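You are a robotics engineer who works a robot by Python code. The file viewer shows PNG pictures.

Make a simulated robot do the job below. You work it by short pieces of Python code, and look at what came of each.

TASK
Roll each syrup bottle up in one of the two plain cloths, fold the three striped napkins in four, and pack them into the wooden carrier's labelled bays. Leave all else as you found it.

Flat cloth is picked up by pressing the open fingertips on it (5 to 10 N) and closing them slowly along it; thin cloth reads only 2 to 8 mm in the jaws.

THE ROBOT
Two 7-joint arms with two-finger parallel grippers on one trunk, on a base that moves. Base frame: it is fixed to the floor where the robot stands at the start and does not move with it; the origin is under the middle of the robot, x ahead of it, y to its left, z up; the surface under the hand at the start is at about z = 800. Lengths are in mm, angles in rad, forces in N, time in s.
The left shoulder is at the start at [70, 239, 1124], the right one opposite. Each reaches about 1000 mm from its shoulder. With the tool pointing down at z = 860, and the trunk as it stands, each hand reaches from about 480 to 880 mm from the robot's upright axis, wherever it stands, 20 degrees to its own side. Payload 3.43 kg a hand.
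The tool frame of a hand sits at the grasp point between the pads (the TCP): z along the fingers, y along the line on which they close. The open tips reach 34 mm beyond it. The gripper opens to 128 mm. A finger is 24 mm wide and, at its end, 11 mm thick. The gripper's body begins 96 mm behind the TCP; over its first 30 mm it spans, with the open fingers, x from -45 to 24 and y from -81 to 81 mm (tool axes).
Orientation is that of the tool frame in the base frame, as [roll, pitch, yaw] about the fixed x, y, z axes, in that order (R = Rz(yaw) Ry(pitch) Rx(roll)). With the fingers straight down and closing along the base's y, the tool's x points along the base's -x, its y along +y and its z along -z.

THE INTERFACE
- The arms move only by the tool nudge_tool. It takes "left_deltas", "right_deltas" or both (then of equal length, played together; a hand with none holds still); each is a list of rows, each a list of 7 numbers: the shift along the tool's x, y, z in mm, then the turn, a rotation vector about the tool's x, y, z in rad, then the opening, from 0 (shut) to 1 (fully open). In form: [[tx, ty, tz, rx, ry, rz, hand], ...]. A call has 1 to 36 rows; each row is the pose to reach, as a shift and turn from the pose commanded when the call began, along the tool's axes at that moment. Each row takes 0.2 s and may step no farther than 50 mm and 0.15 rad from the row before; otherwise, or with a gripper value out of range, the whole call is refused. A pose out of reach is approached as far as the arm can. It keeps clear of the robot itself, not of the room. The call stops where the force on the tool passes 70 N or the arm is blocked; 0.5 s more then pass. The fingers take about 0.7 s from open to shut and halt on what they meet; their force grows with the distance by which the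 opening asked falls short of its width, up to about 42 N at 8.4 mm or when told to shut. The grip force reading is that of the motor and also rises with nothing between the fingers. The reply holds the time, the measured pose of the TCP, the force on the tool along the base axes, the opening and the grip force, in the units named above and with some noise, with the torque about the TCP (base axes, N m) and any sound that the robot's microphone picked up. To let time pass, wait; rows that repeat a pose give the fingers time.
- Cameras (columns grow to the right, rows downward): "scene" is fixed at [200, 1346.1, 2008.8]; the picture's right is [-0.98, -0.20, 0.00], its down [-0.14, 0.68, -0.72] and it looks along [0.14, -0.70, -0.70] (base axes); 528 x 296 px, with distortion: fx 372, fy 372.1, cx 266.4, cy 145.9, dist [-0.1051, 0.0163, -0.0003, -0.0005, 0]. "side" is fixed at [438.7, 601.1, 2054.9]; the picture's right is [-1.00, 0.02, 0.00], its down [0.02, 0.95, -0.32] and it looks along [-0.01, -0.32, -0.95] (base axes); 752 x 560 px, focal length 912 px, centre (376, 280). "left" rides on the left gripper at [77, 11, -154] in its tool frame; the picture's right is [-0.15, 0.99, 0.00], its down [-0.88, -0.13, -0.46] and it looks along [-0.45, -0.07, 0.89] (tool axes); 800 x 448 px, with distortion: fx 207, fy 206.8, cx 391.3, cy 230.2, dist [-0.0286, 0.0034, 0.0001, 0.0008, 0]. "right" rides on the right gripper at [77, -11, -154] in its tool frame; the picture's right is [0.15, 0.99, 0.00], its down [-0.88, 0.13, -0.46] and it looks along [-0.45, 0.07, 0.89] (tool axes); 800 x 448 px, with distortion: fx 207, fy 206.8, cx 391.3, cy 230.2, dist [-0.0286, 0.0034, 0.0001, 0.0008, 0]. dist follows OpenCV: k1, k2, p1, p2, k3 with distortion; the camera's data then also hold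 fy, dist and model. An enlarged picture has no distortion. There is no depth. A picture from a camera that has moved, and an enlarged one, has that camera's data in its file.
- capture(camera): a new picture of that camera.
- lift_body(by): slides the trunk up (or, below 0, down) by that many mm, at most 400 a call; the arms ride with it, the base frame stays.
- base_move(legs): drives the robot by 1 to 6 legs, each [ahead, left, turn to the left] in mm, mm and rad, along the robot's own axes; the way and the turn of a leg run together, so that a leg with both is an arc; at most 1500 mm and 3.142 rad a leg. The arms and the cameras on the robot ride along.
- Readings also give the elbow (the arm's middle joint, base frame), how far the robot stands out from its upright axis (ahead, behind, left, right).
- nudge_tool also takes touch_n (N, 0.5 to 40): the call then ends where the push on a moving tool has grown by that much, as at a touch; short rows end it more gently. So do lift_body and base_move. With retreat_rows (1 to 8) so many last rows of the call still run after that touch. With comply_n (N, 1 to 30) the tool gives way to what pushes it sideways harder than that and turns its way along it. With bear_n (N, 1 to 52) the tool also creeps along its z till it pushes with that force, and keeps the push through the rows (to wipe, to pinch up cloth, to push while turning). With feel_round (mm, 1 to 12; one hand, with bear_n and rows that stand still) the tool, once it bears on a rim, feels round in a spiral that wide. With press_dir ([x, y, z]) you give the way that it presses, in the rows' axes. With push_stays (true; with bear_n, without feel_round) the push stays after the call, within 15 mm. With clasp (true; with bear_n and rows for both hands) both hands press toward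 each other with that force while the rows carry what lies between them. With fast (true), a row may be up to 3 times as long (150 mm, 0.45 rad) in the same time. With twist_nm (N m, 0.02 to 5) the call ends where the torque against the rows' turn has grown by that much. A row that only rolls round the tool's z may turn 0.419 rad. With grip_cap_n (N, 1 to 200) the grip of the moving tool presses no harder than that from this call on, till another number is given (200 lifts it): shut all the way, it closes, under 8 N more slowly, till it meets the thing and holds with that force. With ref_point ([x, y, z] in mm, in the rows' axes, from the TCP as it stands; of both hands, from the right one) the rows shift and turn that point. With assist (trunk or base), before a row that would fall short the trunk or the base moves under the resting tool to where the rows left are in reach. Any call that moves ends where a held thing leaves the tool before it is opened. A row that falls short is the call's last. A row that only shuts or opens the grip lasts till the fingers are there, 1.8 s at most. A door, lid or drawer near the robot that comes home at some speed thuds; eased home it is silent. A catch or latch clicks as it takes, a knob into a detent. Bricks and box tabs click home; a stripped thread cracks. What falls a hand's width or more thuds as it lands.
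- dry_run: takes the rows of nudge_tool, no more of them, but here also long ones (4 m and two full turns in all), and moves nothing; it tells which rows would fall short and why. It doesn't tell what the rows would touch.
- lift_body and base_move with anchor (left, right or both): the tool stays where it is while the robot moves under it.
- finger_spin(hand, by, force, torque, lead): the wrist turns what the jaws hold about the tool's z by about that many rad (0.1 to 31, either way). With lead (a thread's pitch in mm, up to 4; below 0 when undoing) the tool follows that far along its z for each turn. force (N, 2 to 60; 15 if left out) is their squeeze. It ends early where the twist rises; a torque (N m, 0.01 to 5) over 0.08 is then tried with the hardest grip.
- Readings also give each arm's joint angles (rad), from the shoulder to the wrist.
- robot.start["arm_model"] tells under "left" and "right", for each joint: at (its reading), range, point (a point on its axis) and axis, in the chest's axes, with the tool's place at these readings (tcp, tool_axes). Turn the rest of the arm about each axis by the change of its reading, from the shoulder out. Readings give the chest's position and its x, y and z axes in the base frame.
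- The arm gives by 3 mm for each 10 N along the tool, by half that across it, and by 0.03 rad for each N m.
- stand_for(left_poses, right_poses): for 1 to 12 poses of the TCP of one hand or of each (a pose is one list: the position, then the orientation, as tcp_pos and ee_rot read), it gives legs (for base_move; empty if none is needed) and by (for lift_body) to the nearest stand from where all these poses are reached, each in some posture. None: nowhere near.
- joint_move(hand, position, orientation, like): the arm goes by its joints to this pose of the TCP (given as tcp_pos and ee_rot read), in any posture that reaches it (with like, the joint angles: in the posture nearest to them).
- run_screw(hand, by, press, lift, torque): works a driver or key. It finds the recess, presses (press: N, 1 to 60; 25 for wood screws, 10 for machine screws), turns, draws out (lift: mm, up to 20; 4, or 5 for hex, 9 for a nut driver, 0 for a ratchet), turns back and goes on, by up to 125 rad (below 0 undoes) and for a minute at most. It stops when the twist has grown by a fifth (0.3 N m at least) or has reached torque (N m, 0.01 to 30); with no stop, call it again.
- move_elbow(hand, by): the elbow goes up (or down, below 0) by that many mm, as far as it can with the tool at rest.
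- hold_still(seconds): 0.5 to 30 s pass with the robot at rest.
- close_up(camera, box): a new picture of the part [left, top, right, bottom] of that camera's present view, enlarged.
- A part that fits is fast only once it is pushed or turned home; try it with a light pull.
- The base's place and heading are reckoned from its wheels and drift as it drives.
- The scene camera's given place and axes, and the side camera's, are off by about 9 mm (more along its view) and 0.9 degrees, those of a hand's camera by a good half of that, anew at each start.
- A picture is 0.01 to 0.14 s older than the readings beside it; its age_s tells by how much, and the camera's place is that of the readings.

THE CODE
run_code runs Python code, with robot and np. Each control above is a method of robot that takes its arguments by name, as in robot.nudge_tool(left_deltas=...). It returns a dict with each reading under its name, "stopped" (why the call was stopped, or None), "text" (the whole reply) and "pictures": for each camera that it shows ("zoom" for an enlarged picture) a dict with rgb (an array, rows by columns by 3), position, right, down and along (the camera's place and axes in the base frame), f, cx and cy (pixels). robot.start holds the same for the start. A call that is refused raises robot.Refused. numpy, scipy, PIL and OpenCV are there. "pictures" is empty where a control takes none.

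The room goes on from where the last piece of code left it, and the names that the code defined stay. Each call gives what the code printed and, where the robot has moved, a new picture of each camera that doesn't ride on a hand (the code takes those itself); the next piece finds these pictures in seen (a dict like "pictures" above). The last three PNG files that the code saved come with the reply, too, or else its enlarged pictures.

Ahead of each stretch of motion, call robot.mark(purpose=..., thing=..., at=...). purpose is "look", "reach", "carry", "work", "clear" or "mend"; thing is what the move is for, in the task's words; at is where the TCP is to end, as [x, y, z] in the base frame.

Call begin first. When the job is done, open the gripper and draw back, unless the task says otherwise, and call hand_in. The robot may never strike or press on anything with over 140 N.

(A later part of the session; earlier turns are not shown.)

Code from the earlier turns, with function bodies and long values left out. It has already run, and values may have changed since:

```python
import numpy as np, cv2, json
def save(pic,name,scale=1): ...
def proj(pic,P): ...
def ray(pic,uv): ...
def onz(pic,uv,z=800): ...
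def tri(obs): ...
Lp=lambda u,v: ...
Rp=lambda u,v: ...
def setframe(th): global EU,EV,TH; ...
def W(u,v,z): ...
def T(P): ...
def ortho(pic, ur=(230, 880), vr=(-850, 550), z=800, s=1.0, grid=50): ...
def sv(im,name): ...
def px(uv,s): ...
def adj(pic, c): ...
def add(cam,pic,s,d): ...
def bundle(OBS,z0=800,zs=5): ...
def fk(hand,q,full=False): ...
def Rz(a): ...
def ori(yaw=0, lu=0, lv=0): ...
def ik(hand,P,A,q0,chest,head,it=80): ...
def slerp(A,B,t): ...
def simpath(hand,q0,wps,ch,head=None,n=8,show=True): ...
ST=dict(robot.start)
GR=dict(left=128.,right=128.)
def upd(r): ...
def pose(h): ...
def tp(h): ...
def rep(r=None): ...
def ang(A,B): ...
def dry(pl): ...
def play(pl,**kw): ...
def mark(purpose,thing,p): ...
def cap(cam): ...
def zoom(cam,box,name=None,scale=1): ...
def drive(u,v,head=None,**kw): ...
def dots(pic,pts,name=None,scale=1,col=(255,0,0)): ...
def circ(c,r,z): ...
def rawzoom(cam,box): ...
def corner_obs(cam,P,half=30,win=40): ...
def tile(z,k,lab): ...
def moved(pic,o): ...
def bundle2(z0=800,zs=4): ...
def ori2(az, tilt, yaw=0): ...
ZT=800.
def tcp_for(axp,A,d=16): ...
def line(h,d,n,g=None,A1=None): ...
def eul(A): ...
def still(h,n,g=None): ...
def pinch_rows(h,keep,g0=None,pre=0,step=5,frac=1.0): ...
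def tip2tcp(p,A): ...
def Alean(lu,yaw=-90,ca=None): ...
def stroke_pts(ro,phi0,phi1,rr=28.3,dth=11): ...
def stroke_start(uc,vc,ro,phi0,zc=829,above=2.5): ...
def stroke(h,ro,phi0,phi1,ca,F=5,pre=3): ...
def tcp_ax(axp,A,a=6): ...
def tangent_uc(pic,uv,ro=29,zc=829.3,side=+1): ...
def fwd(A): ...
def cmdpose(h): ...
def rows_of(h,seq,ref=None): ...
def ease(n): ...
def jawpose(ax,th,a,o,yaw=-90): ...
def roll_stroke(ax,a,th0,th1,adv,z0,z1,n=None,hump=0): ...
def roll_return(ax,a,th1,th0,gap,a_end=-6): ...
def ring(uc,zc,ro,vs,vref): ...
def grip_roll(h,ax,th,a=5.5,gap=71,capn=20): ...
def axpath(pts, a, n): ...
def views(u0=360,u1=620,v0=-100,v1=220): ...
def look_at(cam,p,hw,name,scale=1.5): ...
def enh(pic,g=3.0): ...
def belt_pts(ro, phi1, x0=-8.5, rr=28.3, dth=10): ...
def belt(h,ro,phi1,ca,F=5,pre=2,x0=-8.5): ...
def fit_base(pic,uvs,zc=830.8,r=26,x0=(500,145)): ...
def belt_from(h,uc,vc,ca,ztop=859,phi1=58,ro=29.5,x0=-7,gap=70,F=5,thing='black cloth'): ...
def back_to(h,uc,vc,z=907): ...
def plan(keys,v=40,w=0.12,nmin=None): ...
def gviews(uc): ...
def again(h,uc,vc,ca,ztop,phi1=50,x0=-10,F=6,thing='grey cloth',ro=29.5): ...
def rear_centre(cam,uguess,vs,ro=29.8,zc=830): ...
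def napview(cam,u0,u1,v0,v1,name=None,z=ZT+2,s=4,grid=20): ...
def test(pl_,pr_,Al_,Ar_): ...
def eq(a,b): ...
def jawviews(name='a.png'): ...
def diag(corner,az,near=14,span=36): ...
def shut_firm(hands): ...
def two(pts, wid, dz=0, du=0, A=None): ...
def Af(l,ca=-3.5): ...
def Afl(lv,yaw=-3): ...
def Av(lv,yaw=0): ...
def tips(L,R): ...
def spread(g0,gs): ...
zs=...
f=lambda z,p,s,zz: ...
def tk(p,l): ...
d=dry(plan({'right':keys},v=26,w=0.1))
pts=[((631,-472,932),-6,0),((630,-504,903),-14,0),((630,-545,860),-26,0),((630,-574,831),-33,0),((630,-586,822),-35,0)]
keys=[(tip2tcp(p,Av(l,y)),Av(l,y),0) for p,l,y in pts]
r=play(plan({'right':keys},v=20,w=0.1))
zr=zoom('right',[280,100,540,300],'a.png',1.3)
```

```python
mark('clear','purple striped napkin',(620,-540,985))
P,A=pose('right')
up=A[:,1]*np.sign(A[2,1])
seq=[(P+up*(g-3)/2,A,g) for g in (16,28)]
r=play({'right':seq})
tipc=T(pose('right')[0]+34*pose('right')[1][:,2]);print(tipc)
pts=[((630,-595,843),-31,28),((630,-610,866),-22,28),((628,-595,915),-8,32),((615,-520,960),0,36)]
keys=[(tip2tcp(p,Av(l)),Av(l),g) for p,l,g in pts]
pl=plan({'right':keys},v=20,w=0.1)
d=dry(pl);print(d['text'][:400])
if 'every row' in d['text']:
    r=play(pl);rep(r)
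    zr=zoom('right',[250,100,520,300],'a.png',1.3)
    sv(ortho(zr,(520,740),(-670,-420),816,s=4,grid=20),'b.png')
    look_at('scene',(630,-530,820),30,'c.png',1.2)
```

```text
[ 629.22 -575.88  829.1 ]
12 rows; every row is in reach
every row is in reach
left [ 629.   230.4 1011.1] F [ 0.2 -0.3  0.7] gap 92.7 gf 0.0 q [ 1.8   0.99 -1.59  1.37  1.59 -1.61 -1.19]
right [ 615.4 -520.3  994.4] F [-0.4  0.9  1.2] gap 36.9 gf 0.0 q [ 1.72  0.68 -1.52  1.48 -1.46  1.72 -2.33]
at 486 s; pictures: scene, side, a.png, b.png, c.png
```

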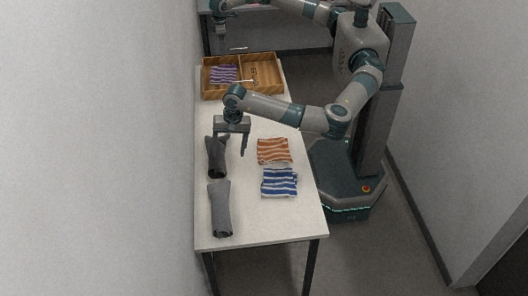

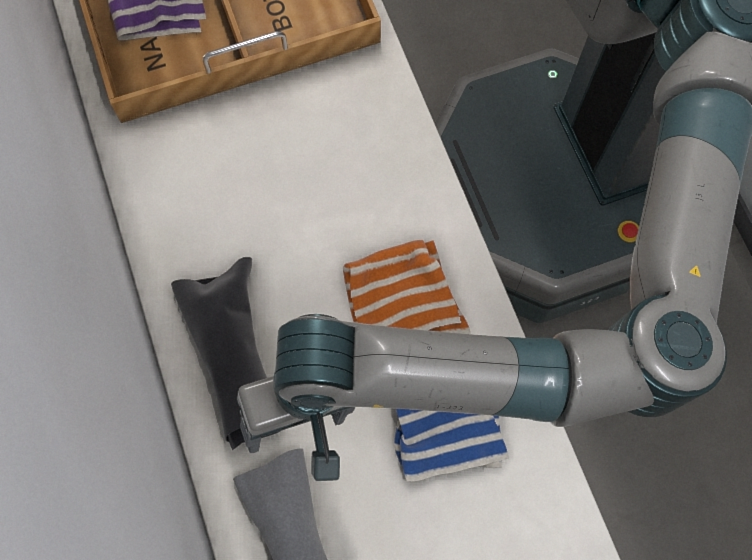

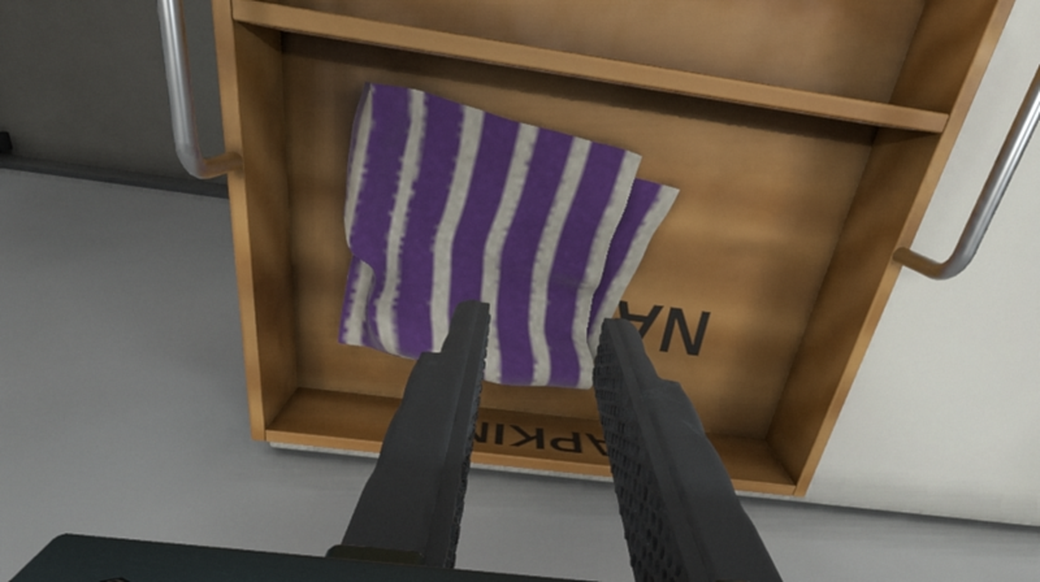

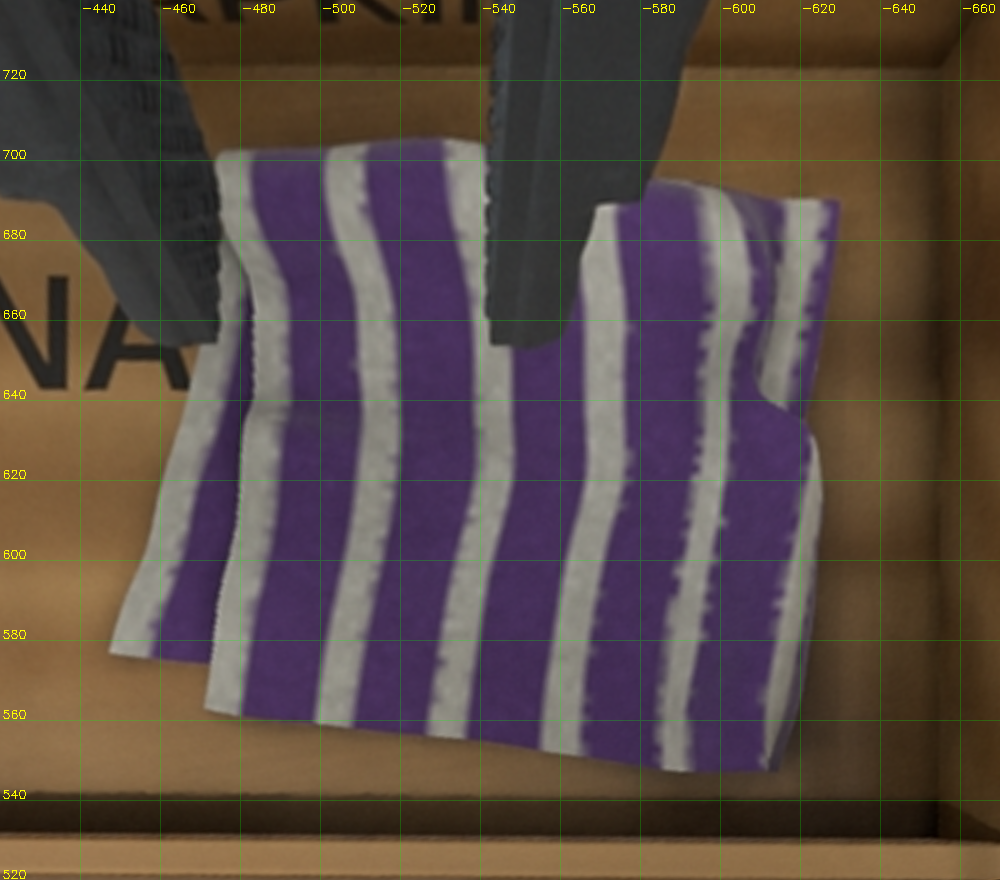

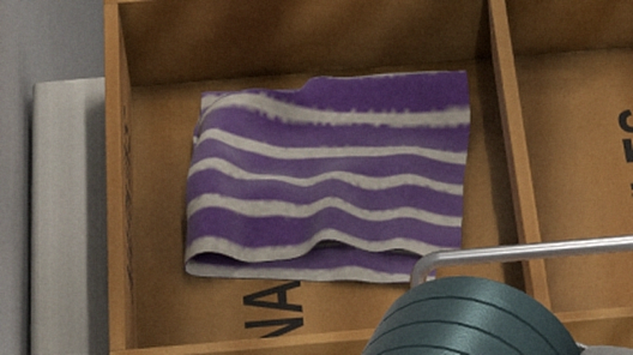

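```python
zoom('side',[100,0,225,62],'a.png',1.4)
napview('side',330,550,-50,190,'b.png',s=4,grid=20)
zl=zoom('left',[130,60,400,400],'c.png',1.2)
```

```text
at 486 s; pictures: a.png, b.png, c.png
```

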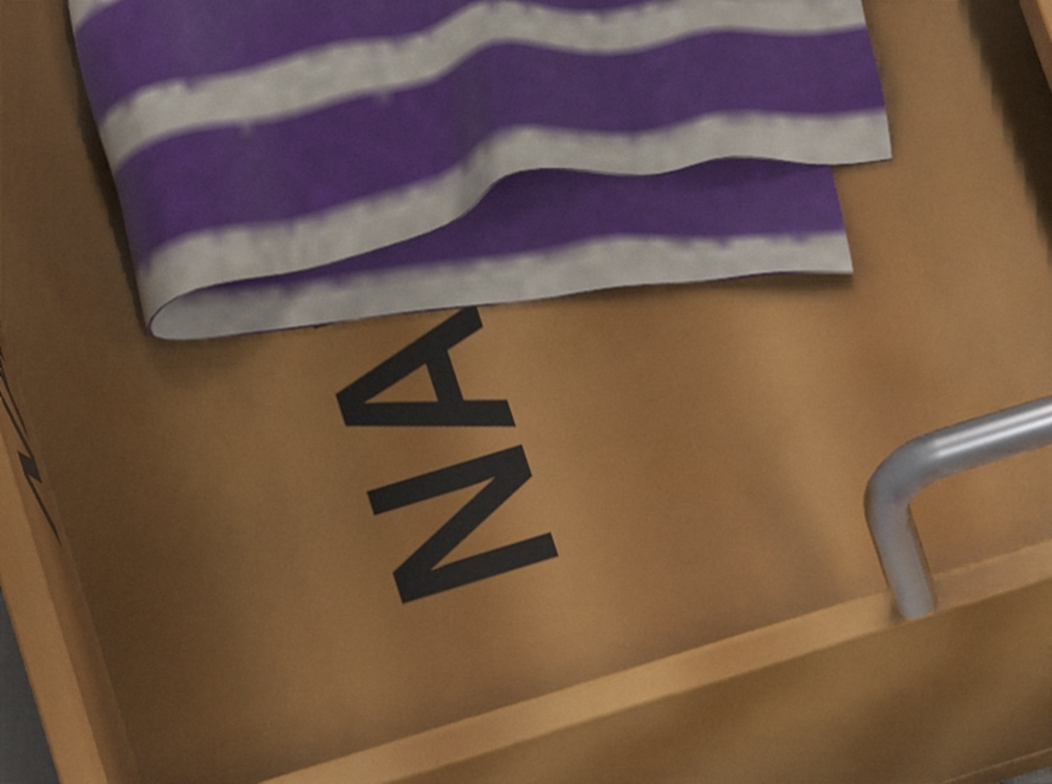

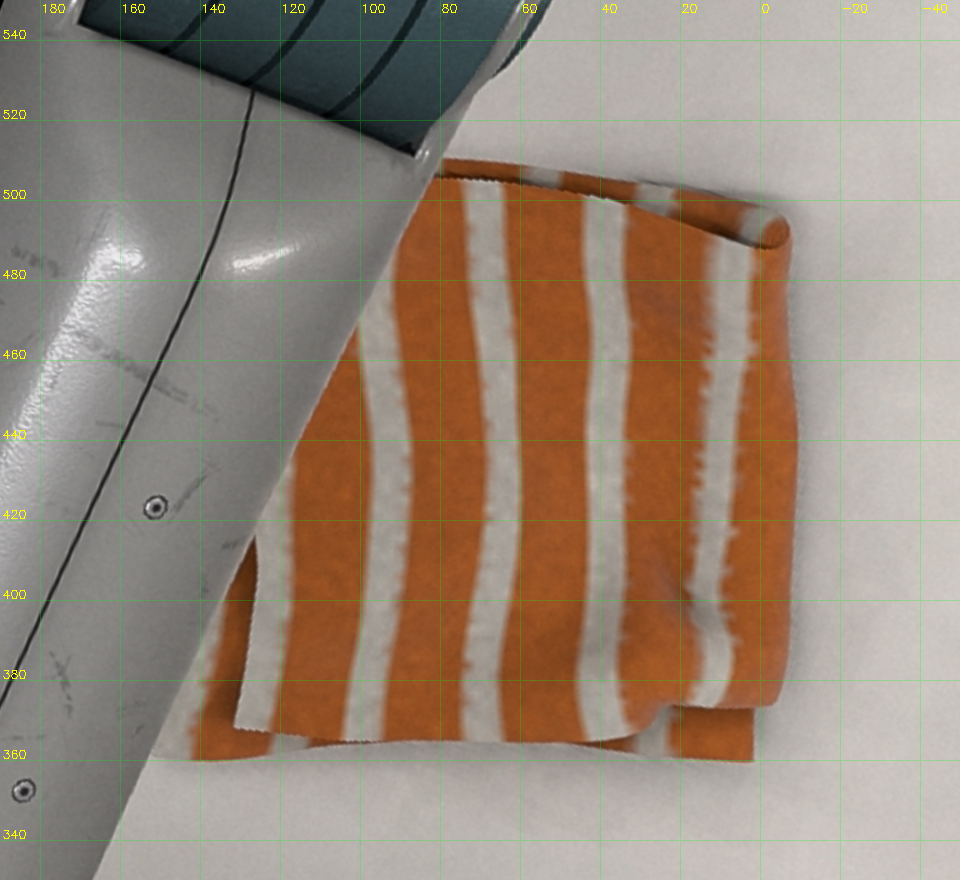

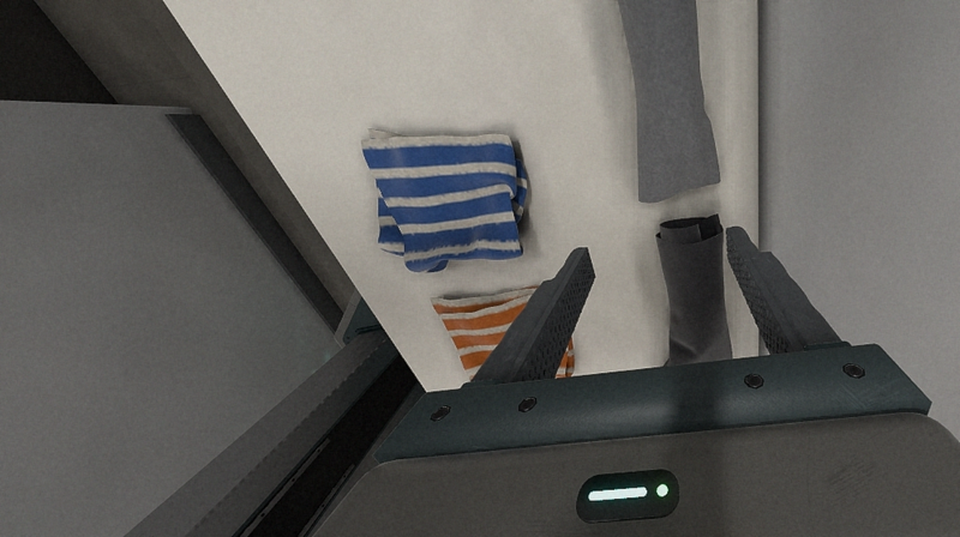

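```python
A=Av(-1.2,-1)
mark('reach','orange striped napkin',(431,7,836))
pl=plan({'right':[((545,-330,1005),Av(0),40),((460,-90,950),Av(0),42),((431,4,885),A,42),((431,6.5,862),A,42)]},v=40)
d=dry(pl);print(d['text'][:400])
if 'every row' in d['text']:
    r=play(pl);rep(r)
    zr=zoom('right',[290,110,540,300],'a.png',1.3)
    sv(ortho(zr,(340,530),(-50,170),ZT+8,s=4,grid=10),'b.png')
```

```text
17 rows; every row is in reach
every row is in reach
left [ 629.   231.2 1010.8] F [ 0.3 -0.2  0.2] gap 92.7 gf 0.0 q [ 1.8   0.99 -1.59  1.37  1.59 -1.61 -1.19]
right [428.9   5.1 861.2] F [-0.5  1.4  0.6] gap 42.9 gf 0.0 q [ 1.58 -0.3  -1.65  1.33 -1.54  1.47 -1.5 ]
at 490 s; pictures: scene, side, a.png, b.png
```

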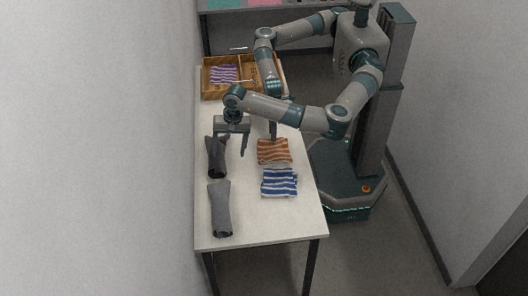

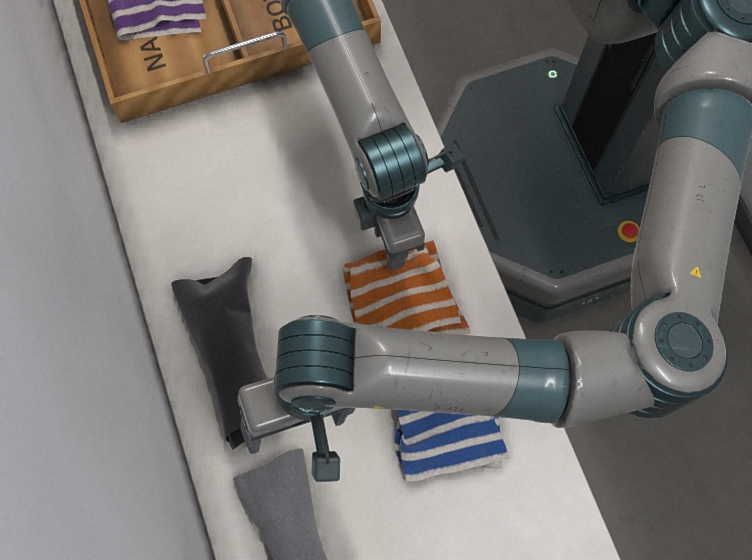

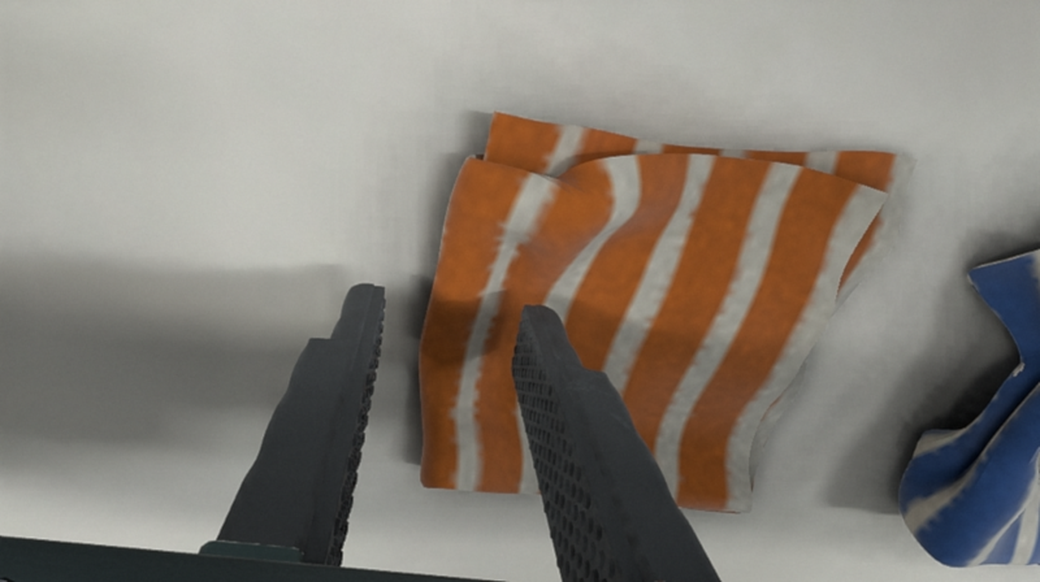

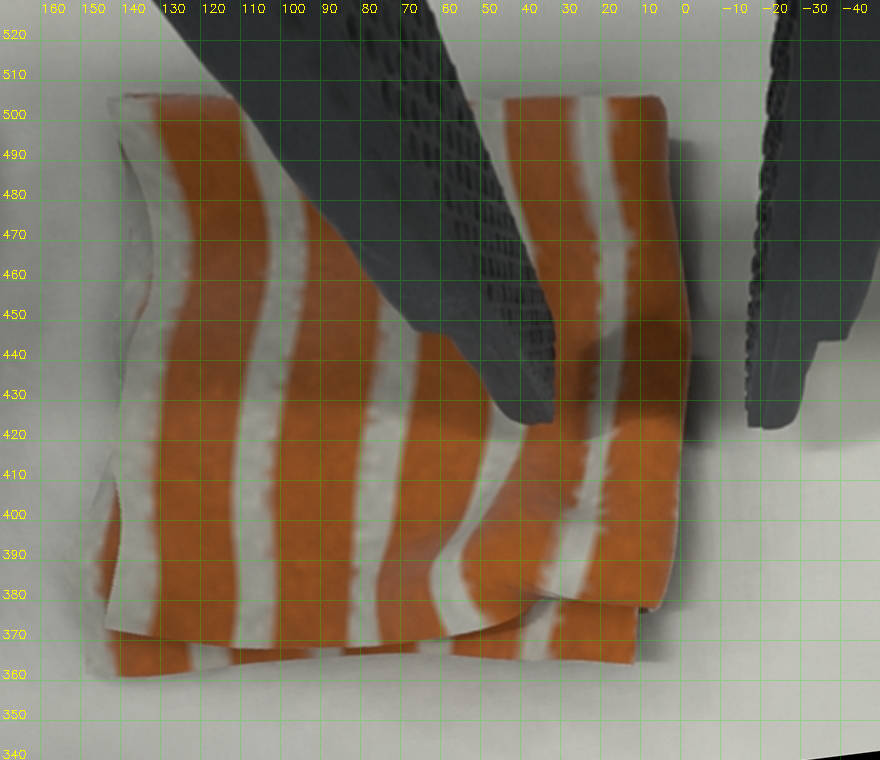

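```python
r=play(plan({'right':[((431,13,850),A,43),((431,14,837.5),A,43)]},v=9));rep(r)
zr=zoom('right',[320,140,490,280],'a.png',1.2)
sg=np.sign(T(A[:,1])[1])
rows=[[0,0,0,0,0,0,43/128]]*3+[[0,sg*(43-g)/2,0,0,0,0,g/128] for g in (38,33,28,23,18)]
r=upd(robot.nudge_tool(right_deltas=rows,bear_n=4));GR['right']=18;rep(r)
zr=zoom('right',[320,140,490,280],'b.png',1.2)
look_at('side',(440,25,810),70,'c.png',1.2)
```

```text
left [ 629.   231.2 1010.8] F [ 0.2 -0.3  0.4] gap 92.7 gf 0.1 q [ 1.8   0.99 -1.59  1.37  1.59 -1.61 -1.19]
right [431.8  14.3 837.5] F [-0.4  0.9  0.9] gap 42.9 gf 0.0 q [ 1.55 -0.33 -1.68  1.28 -1.56  1.45 -1.52]
left [ 628.8  231.  1010.9] F [ 0.3 -0.   0.4] gap 92.7 gf 0.1 q [ 1.8   0.99 -1.59  1.37  1.59 -1.61 -1.19]
right [432.1  25.8 835.9] F [-0.9 -0.4  5.5] gap 18.0 gf 1.3 q [ 1.54 -0.36 -1.68  1.23 -1.56  1.44 -1.54]
at 494 s; pictures: scene, side, a.png, b.png, c.png
```

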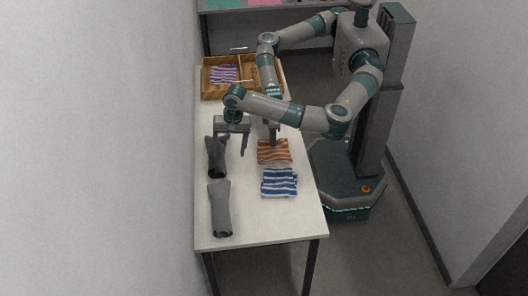

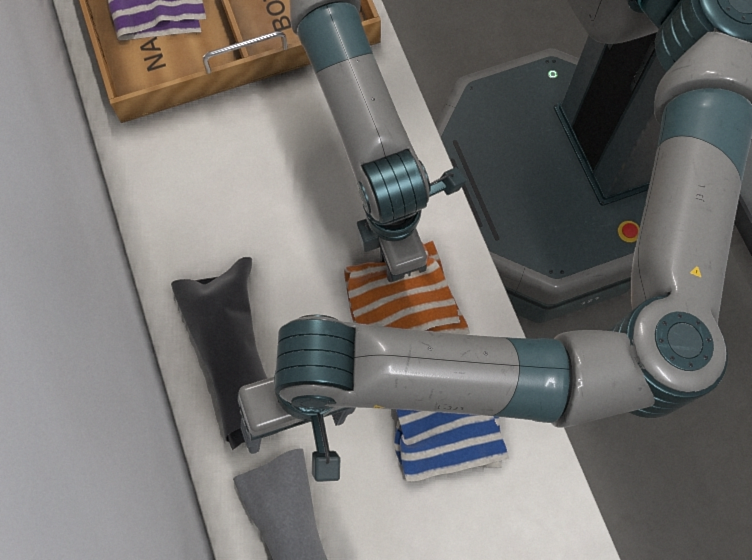

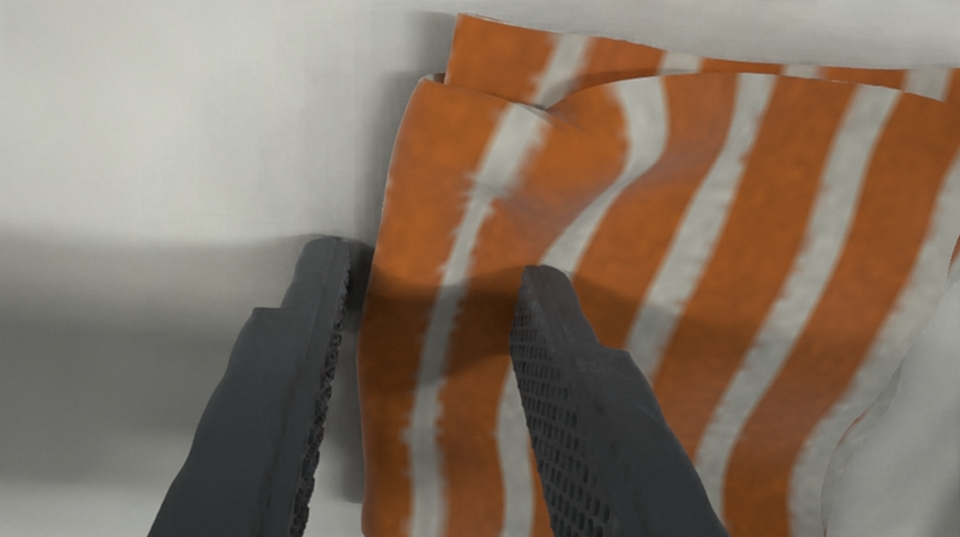

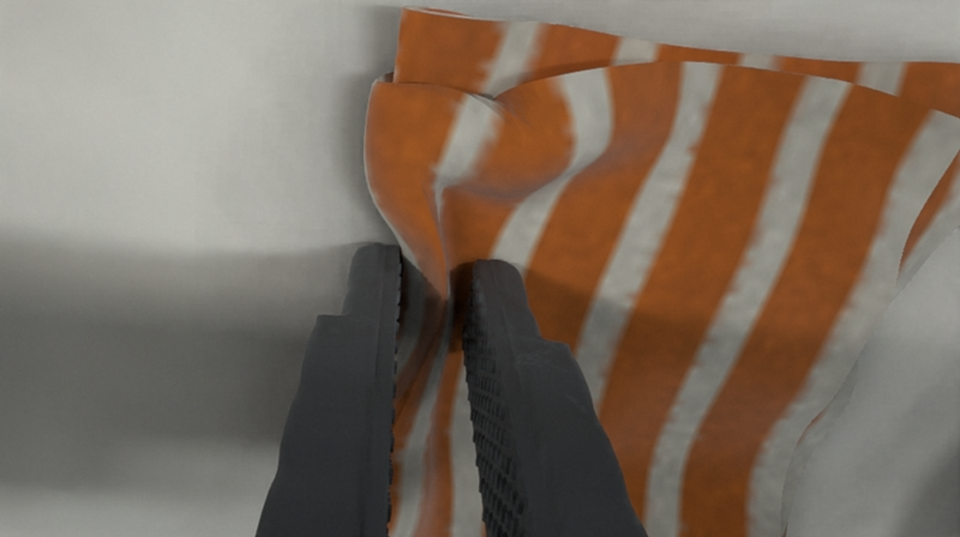

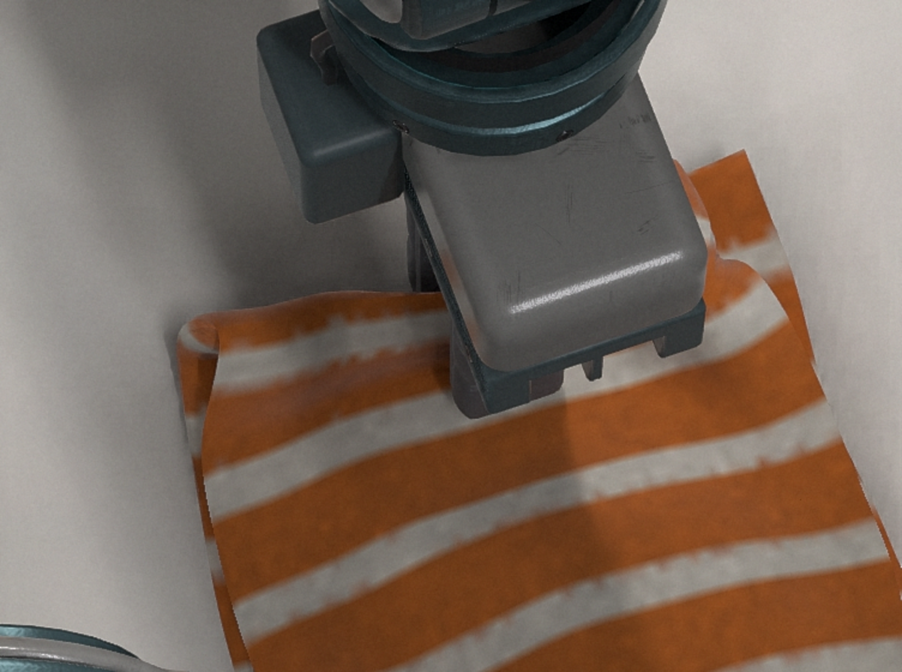

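```python
rows=[[0,sg*2.5,0,0,0,0,13/128],[0,sg*6,0,0,0,0,0.],[0,sg*6,0,0,0,0,0.]]
r=upd(robot.nudge_tool(right_deltas=rows,bear_n=4));GR['right']=0;rep(r)
zr=zoom('right',[320,140,490,280],'a.png',1.2)
mark('carry','orange striped napkin',(631,-420,850))
r=play(plan({'right':[((432,30,850),A,0),((432,26,885),A,0)]},v=13));rep(r)
zr=zoom('right',[300,110,520,290],'b.png',1.2)
look_at('side',(440,45,820),75,'c.png',1.2)
```

```text
left [ 628.9  231.2 1010.9] F [ 0.8 -0.6  0.4] gap 92.7 gf 0.1 q [ 1.8   0.99 -1.59  1.37  1.59 -1.61 -1.19]
right [431.5  32.2 836.9] F [0.1 0.9 2.1] gap 2.6 gf 42.3 q [ 1.54 -0.37 -1.68  1.21 -1.56  1.45 -1.54]
left [ 629.   231.2 1010.8] F [ 0.6 -0.6  0.5] gap 92.7 gf 0.1 q [ 1.8   0.99 -1.59  1.37  1.59 -1.61 -1.19]
right [431.8  26.1 885.3] F [-0.2  1.3  0.4] gap 2.6 gf 41.9 q [ 1.62 -0.35 -1.62  1.24 -1.52  1.5  -1.53]
at 497 s; pictures: scene, side, a.png, b.png, c.png
```

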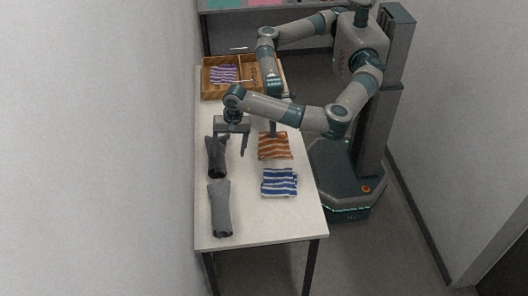

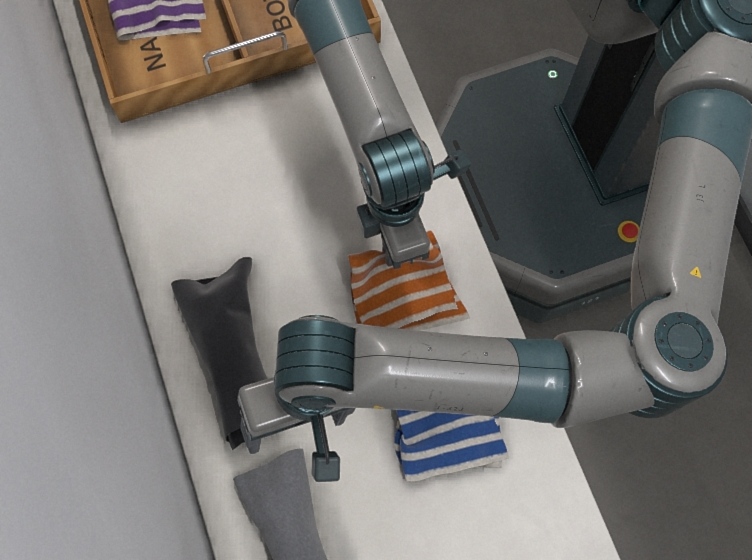

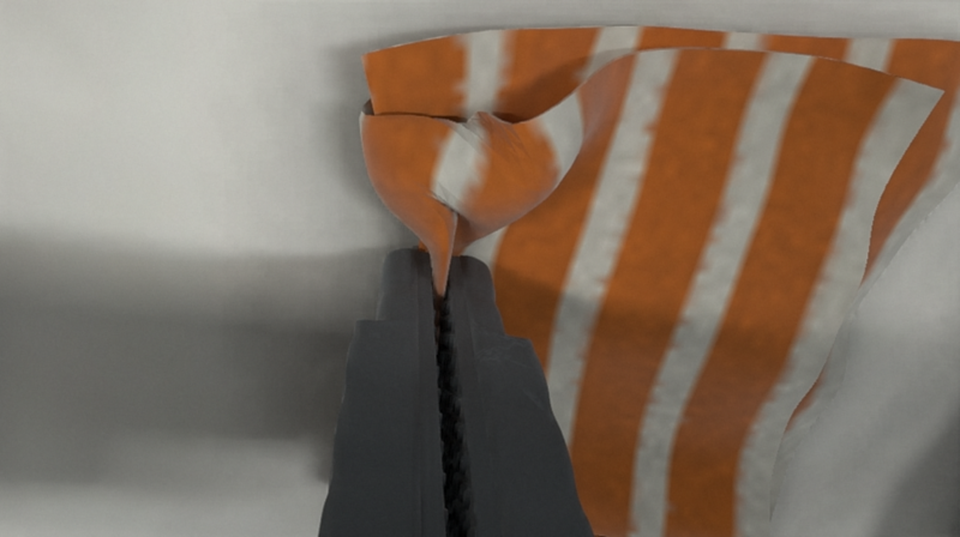

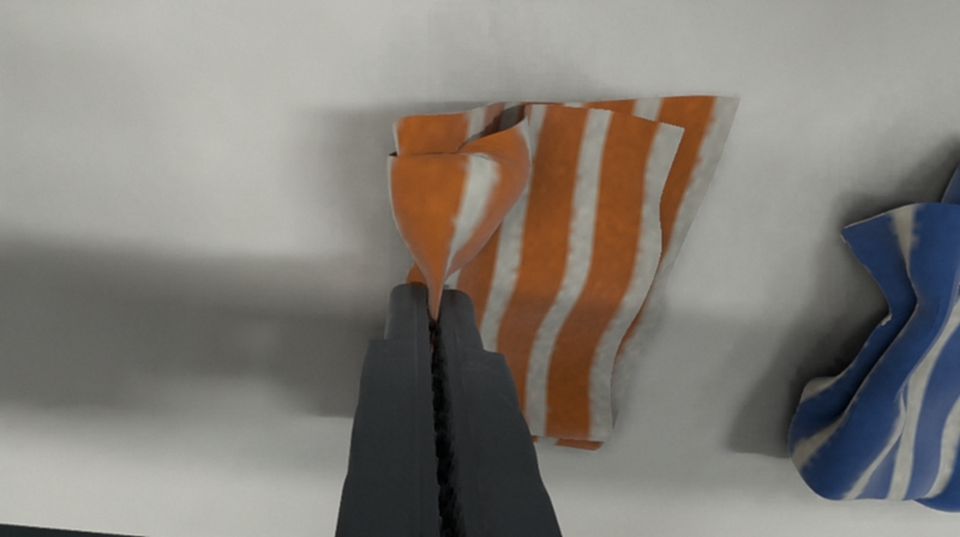

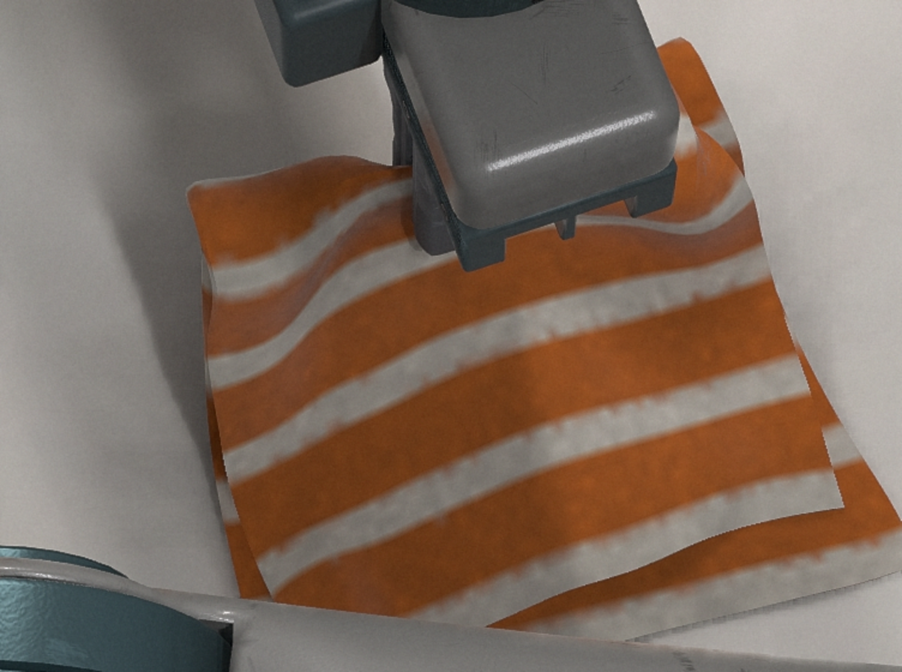

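```python
r=play(plan({'right':[((433,20,925),Av(0),0),((438,0,975),Av(0),0)]},v=16));rep(r)
zr=zoom('right',[300,110,520,290],'b.png',1.2)
look_at('side',(440,10,880),75,'c.png',1.2)
look_at('scene',(440,10,880),36,'a.png',1.2)
```

```text
left [ 629.   231.2 1010.8] F [ 0.5 -0.6  0.8] gap 92.7 gf 0.1 q [ 1.8   0.99 -1.59  1.37  1.59 -1.61 -1.19]
right [439.    0.2 975. ] F [-0.4  1.3  0.2] gap 2.6 gf 41.9 q [ 1.74 -0.3  -1.52  1.26 -1.41  1.62 -1.57]
at 500 s; pictures: scene, side, b.png, c.png, a.png
```

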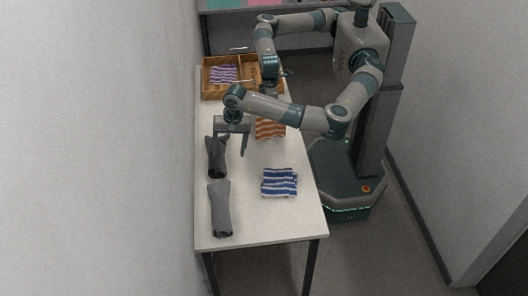

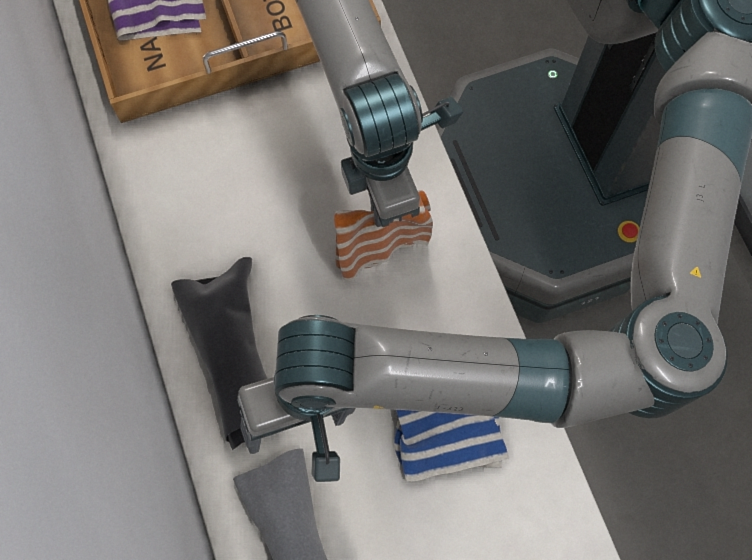

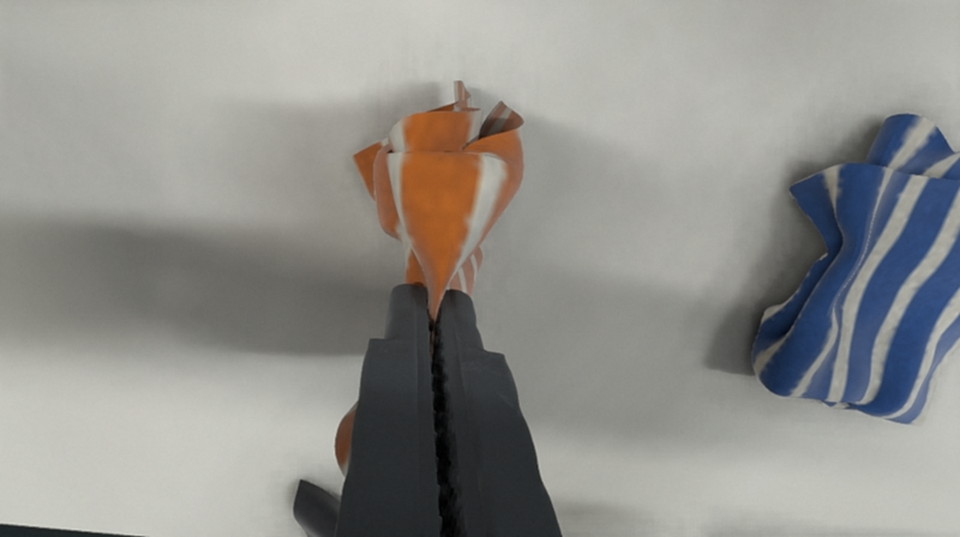

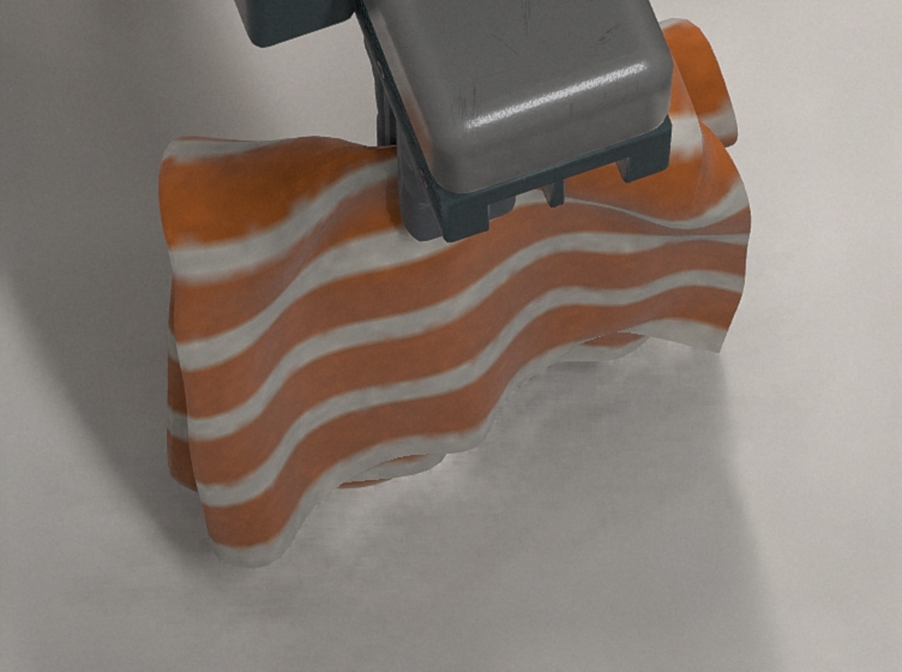

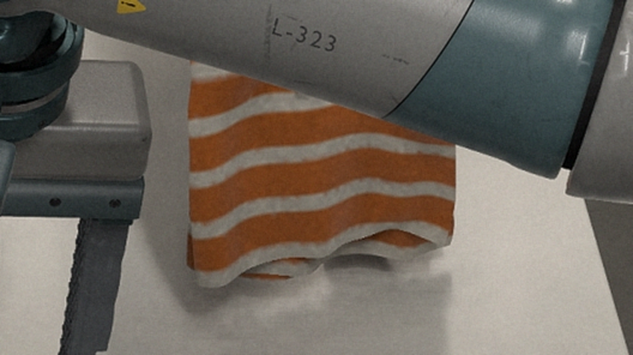

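```python
import inspect
print(tp('right'), tp('left'))
```

```text
[438.96   0.23 975.  ] [ 628.96  231.18 1010.8 ]
at 500 s; pictures: none, as the robot has not moved
```

```python
rep()
look_at('scene',(520,-300,850),110,'a.png',2)
p=cap('side');save(p,'b.png',1.3)
napview('scene',300,760,-680,-320,'c.png',z=816,s=2,grid=50)
```

```text
left [ 629.   231.2 1010.8] F [ 0.5 -0.6  0.8] gap 92.7 gf 0.1 q [ 1.8   0.99 -1.59  1.37  1.59 -1.61 -1.19]
right [439.    0.2 975. ] F [-0.4  1.3  0.2] gap 2.6 gf 41.9 q [ 1.74 -0.3  -1.52  1.26 -1.41  1.62 -1.57]
at 500 s; pictures: a.png, b.png, c.png
```

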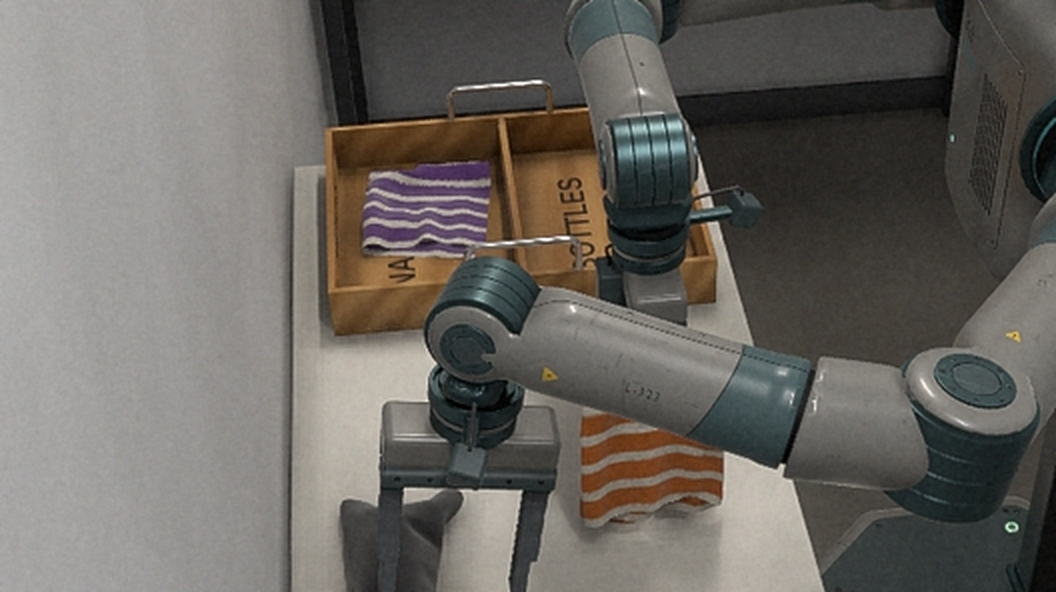

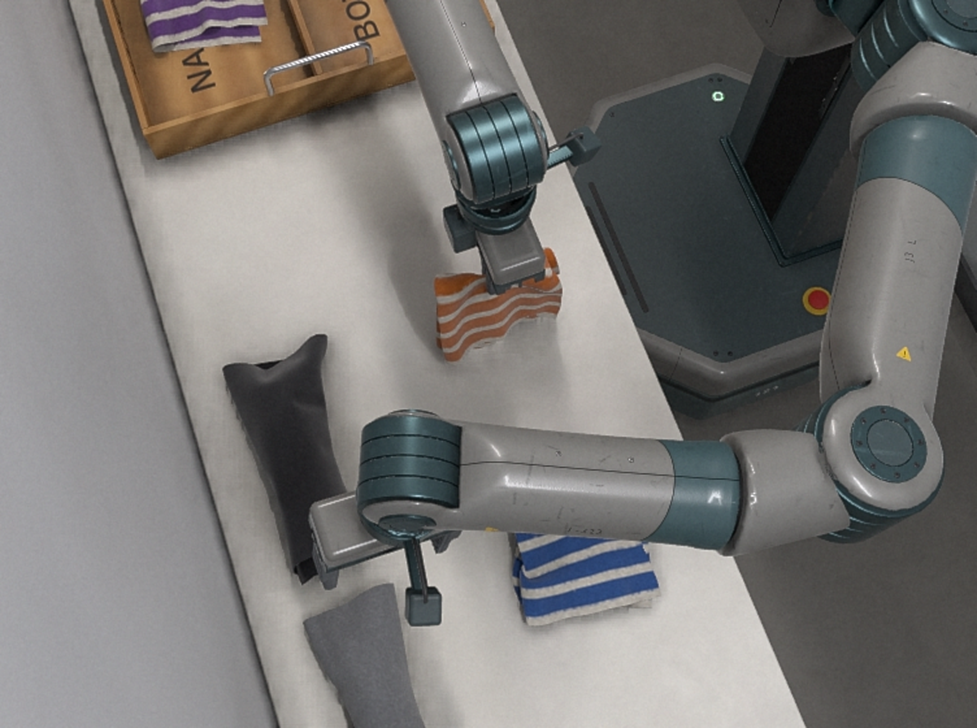

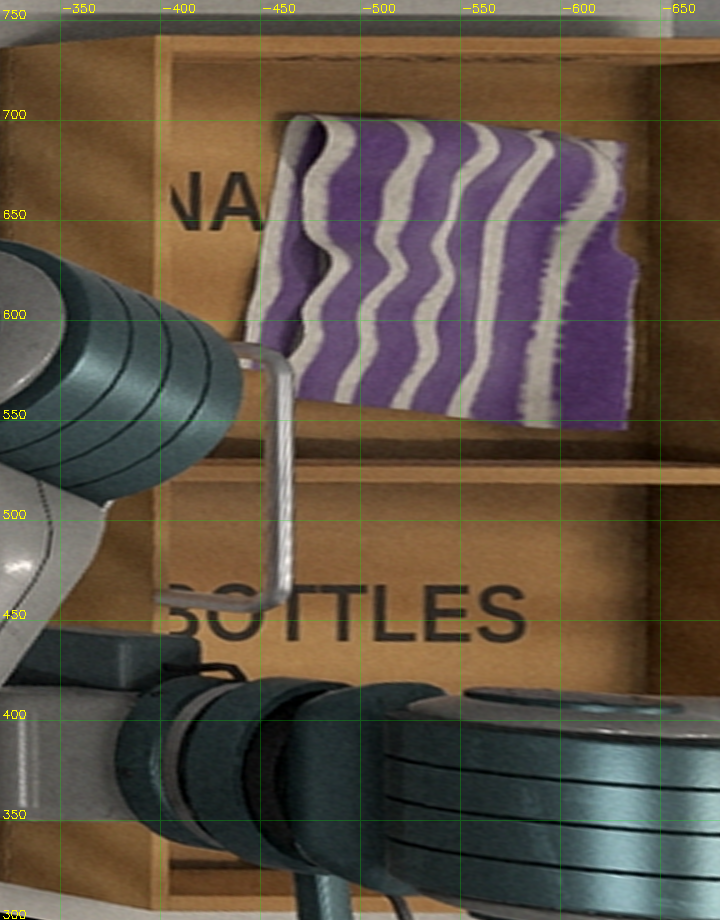

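```python
def tk(lst,g=0):
    out=[]
    for p in lst:
        A=Av(p[3] if len(p)>3 else 0);out.append((tuple(tip2tcp(p[:3],A)),A,g))
    return out
print(GR)
mark('carry','orange napkin',tuple(tip2tcp((630,-520,833),Av(-35))))
keys=tk([(455,-35,1000),(500,-130,1042),(580,-290,1048),(622,-375,1044),(631,-397,1015),(632,-398,958)],GR['right'])
pl=plan({'right':keys},v=30)
r=dry(pl)
full=plan({'right':keys+tk([(631,-408,932,-6),(630,-438,905,-14),(630,-479,866,-26),(630,-508,841,-33),(630,-520,833,-35)],GR['right'])},v=30)
r2=dry(full)
if 'every row' in r['text'] and 'every row' in r2['text']:
    r=play(pl);rep(r)
    look_at('scene',(630,-440,880),60,'a.png',1.5)
    look_at('side',(630,-400,880),120,'b.png',1.2)
    zoom('right',[250,100,550,320],'c.png',1.2)
```

```text
{'left': np.float64(92.0), 'right': np.float64(0.0)}
20 rows; every row is in reach
27 rows; every row is in reach
left [ 629.   230.9 1010.8] F [ 0.2 -0.6  0.8] gap 92.7 gf 0.0 q [ 1.8   1.   -1.59  1.37  1.59 -1.61 -1.19]
right [ 632.1 -398.   993.9] F [-0.3  1.4  0.6] gap 2.6 gf 41.7 q [ 1.74  0.44 -1.55  1.39 -1.45  1.69 -2.19]
at 505 s; pictures: scene, side, a.png, b.png, c.png
```

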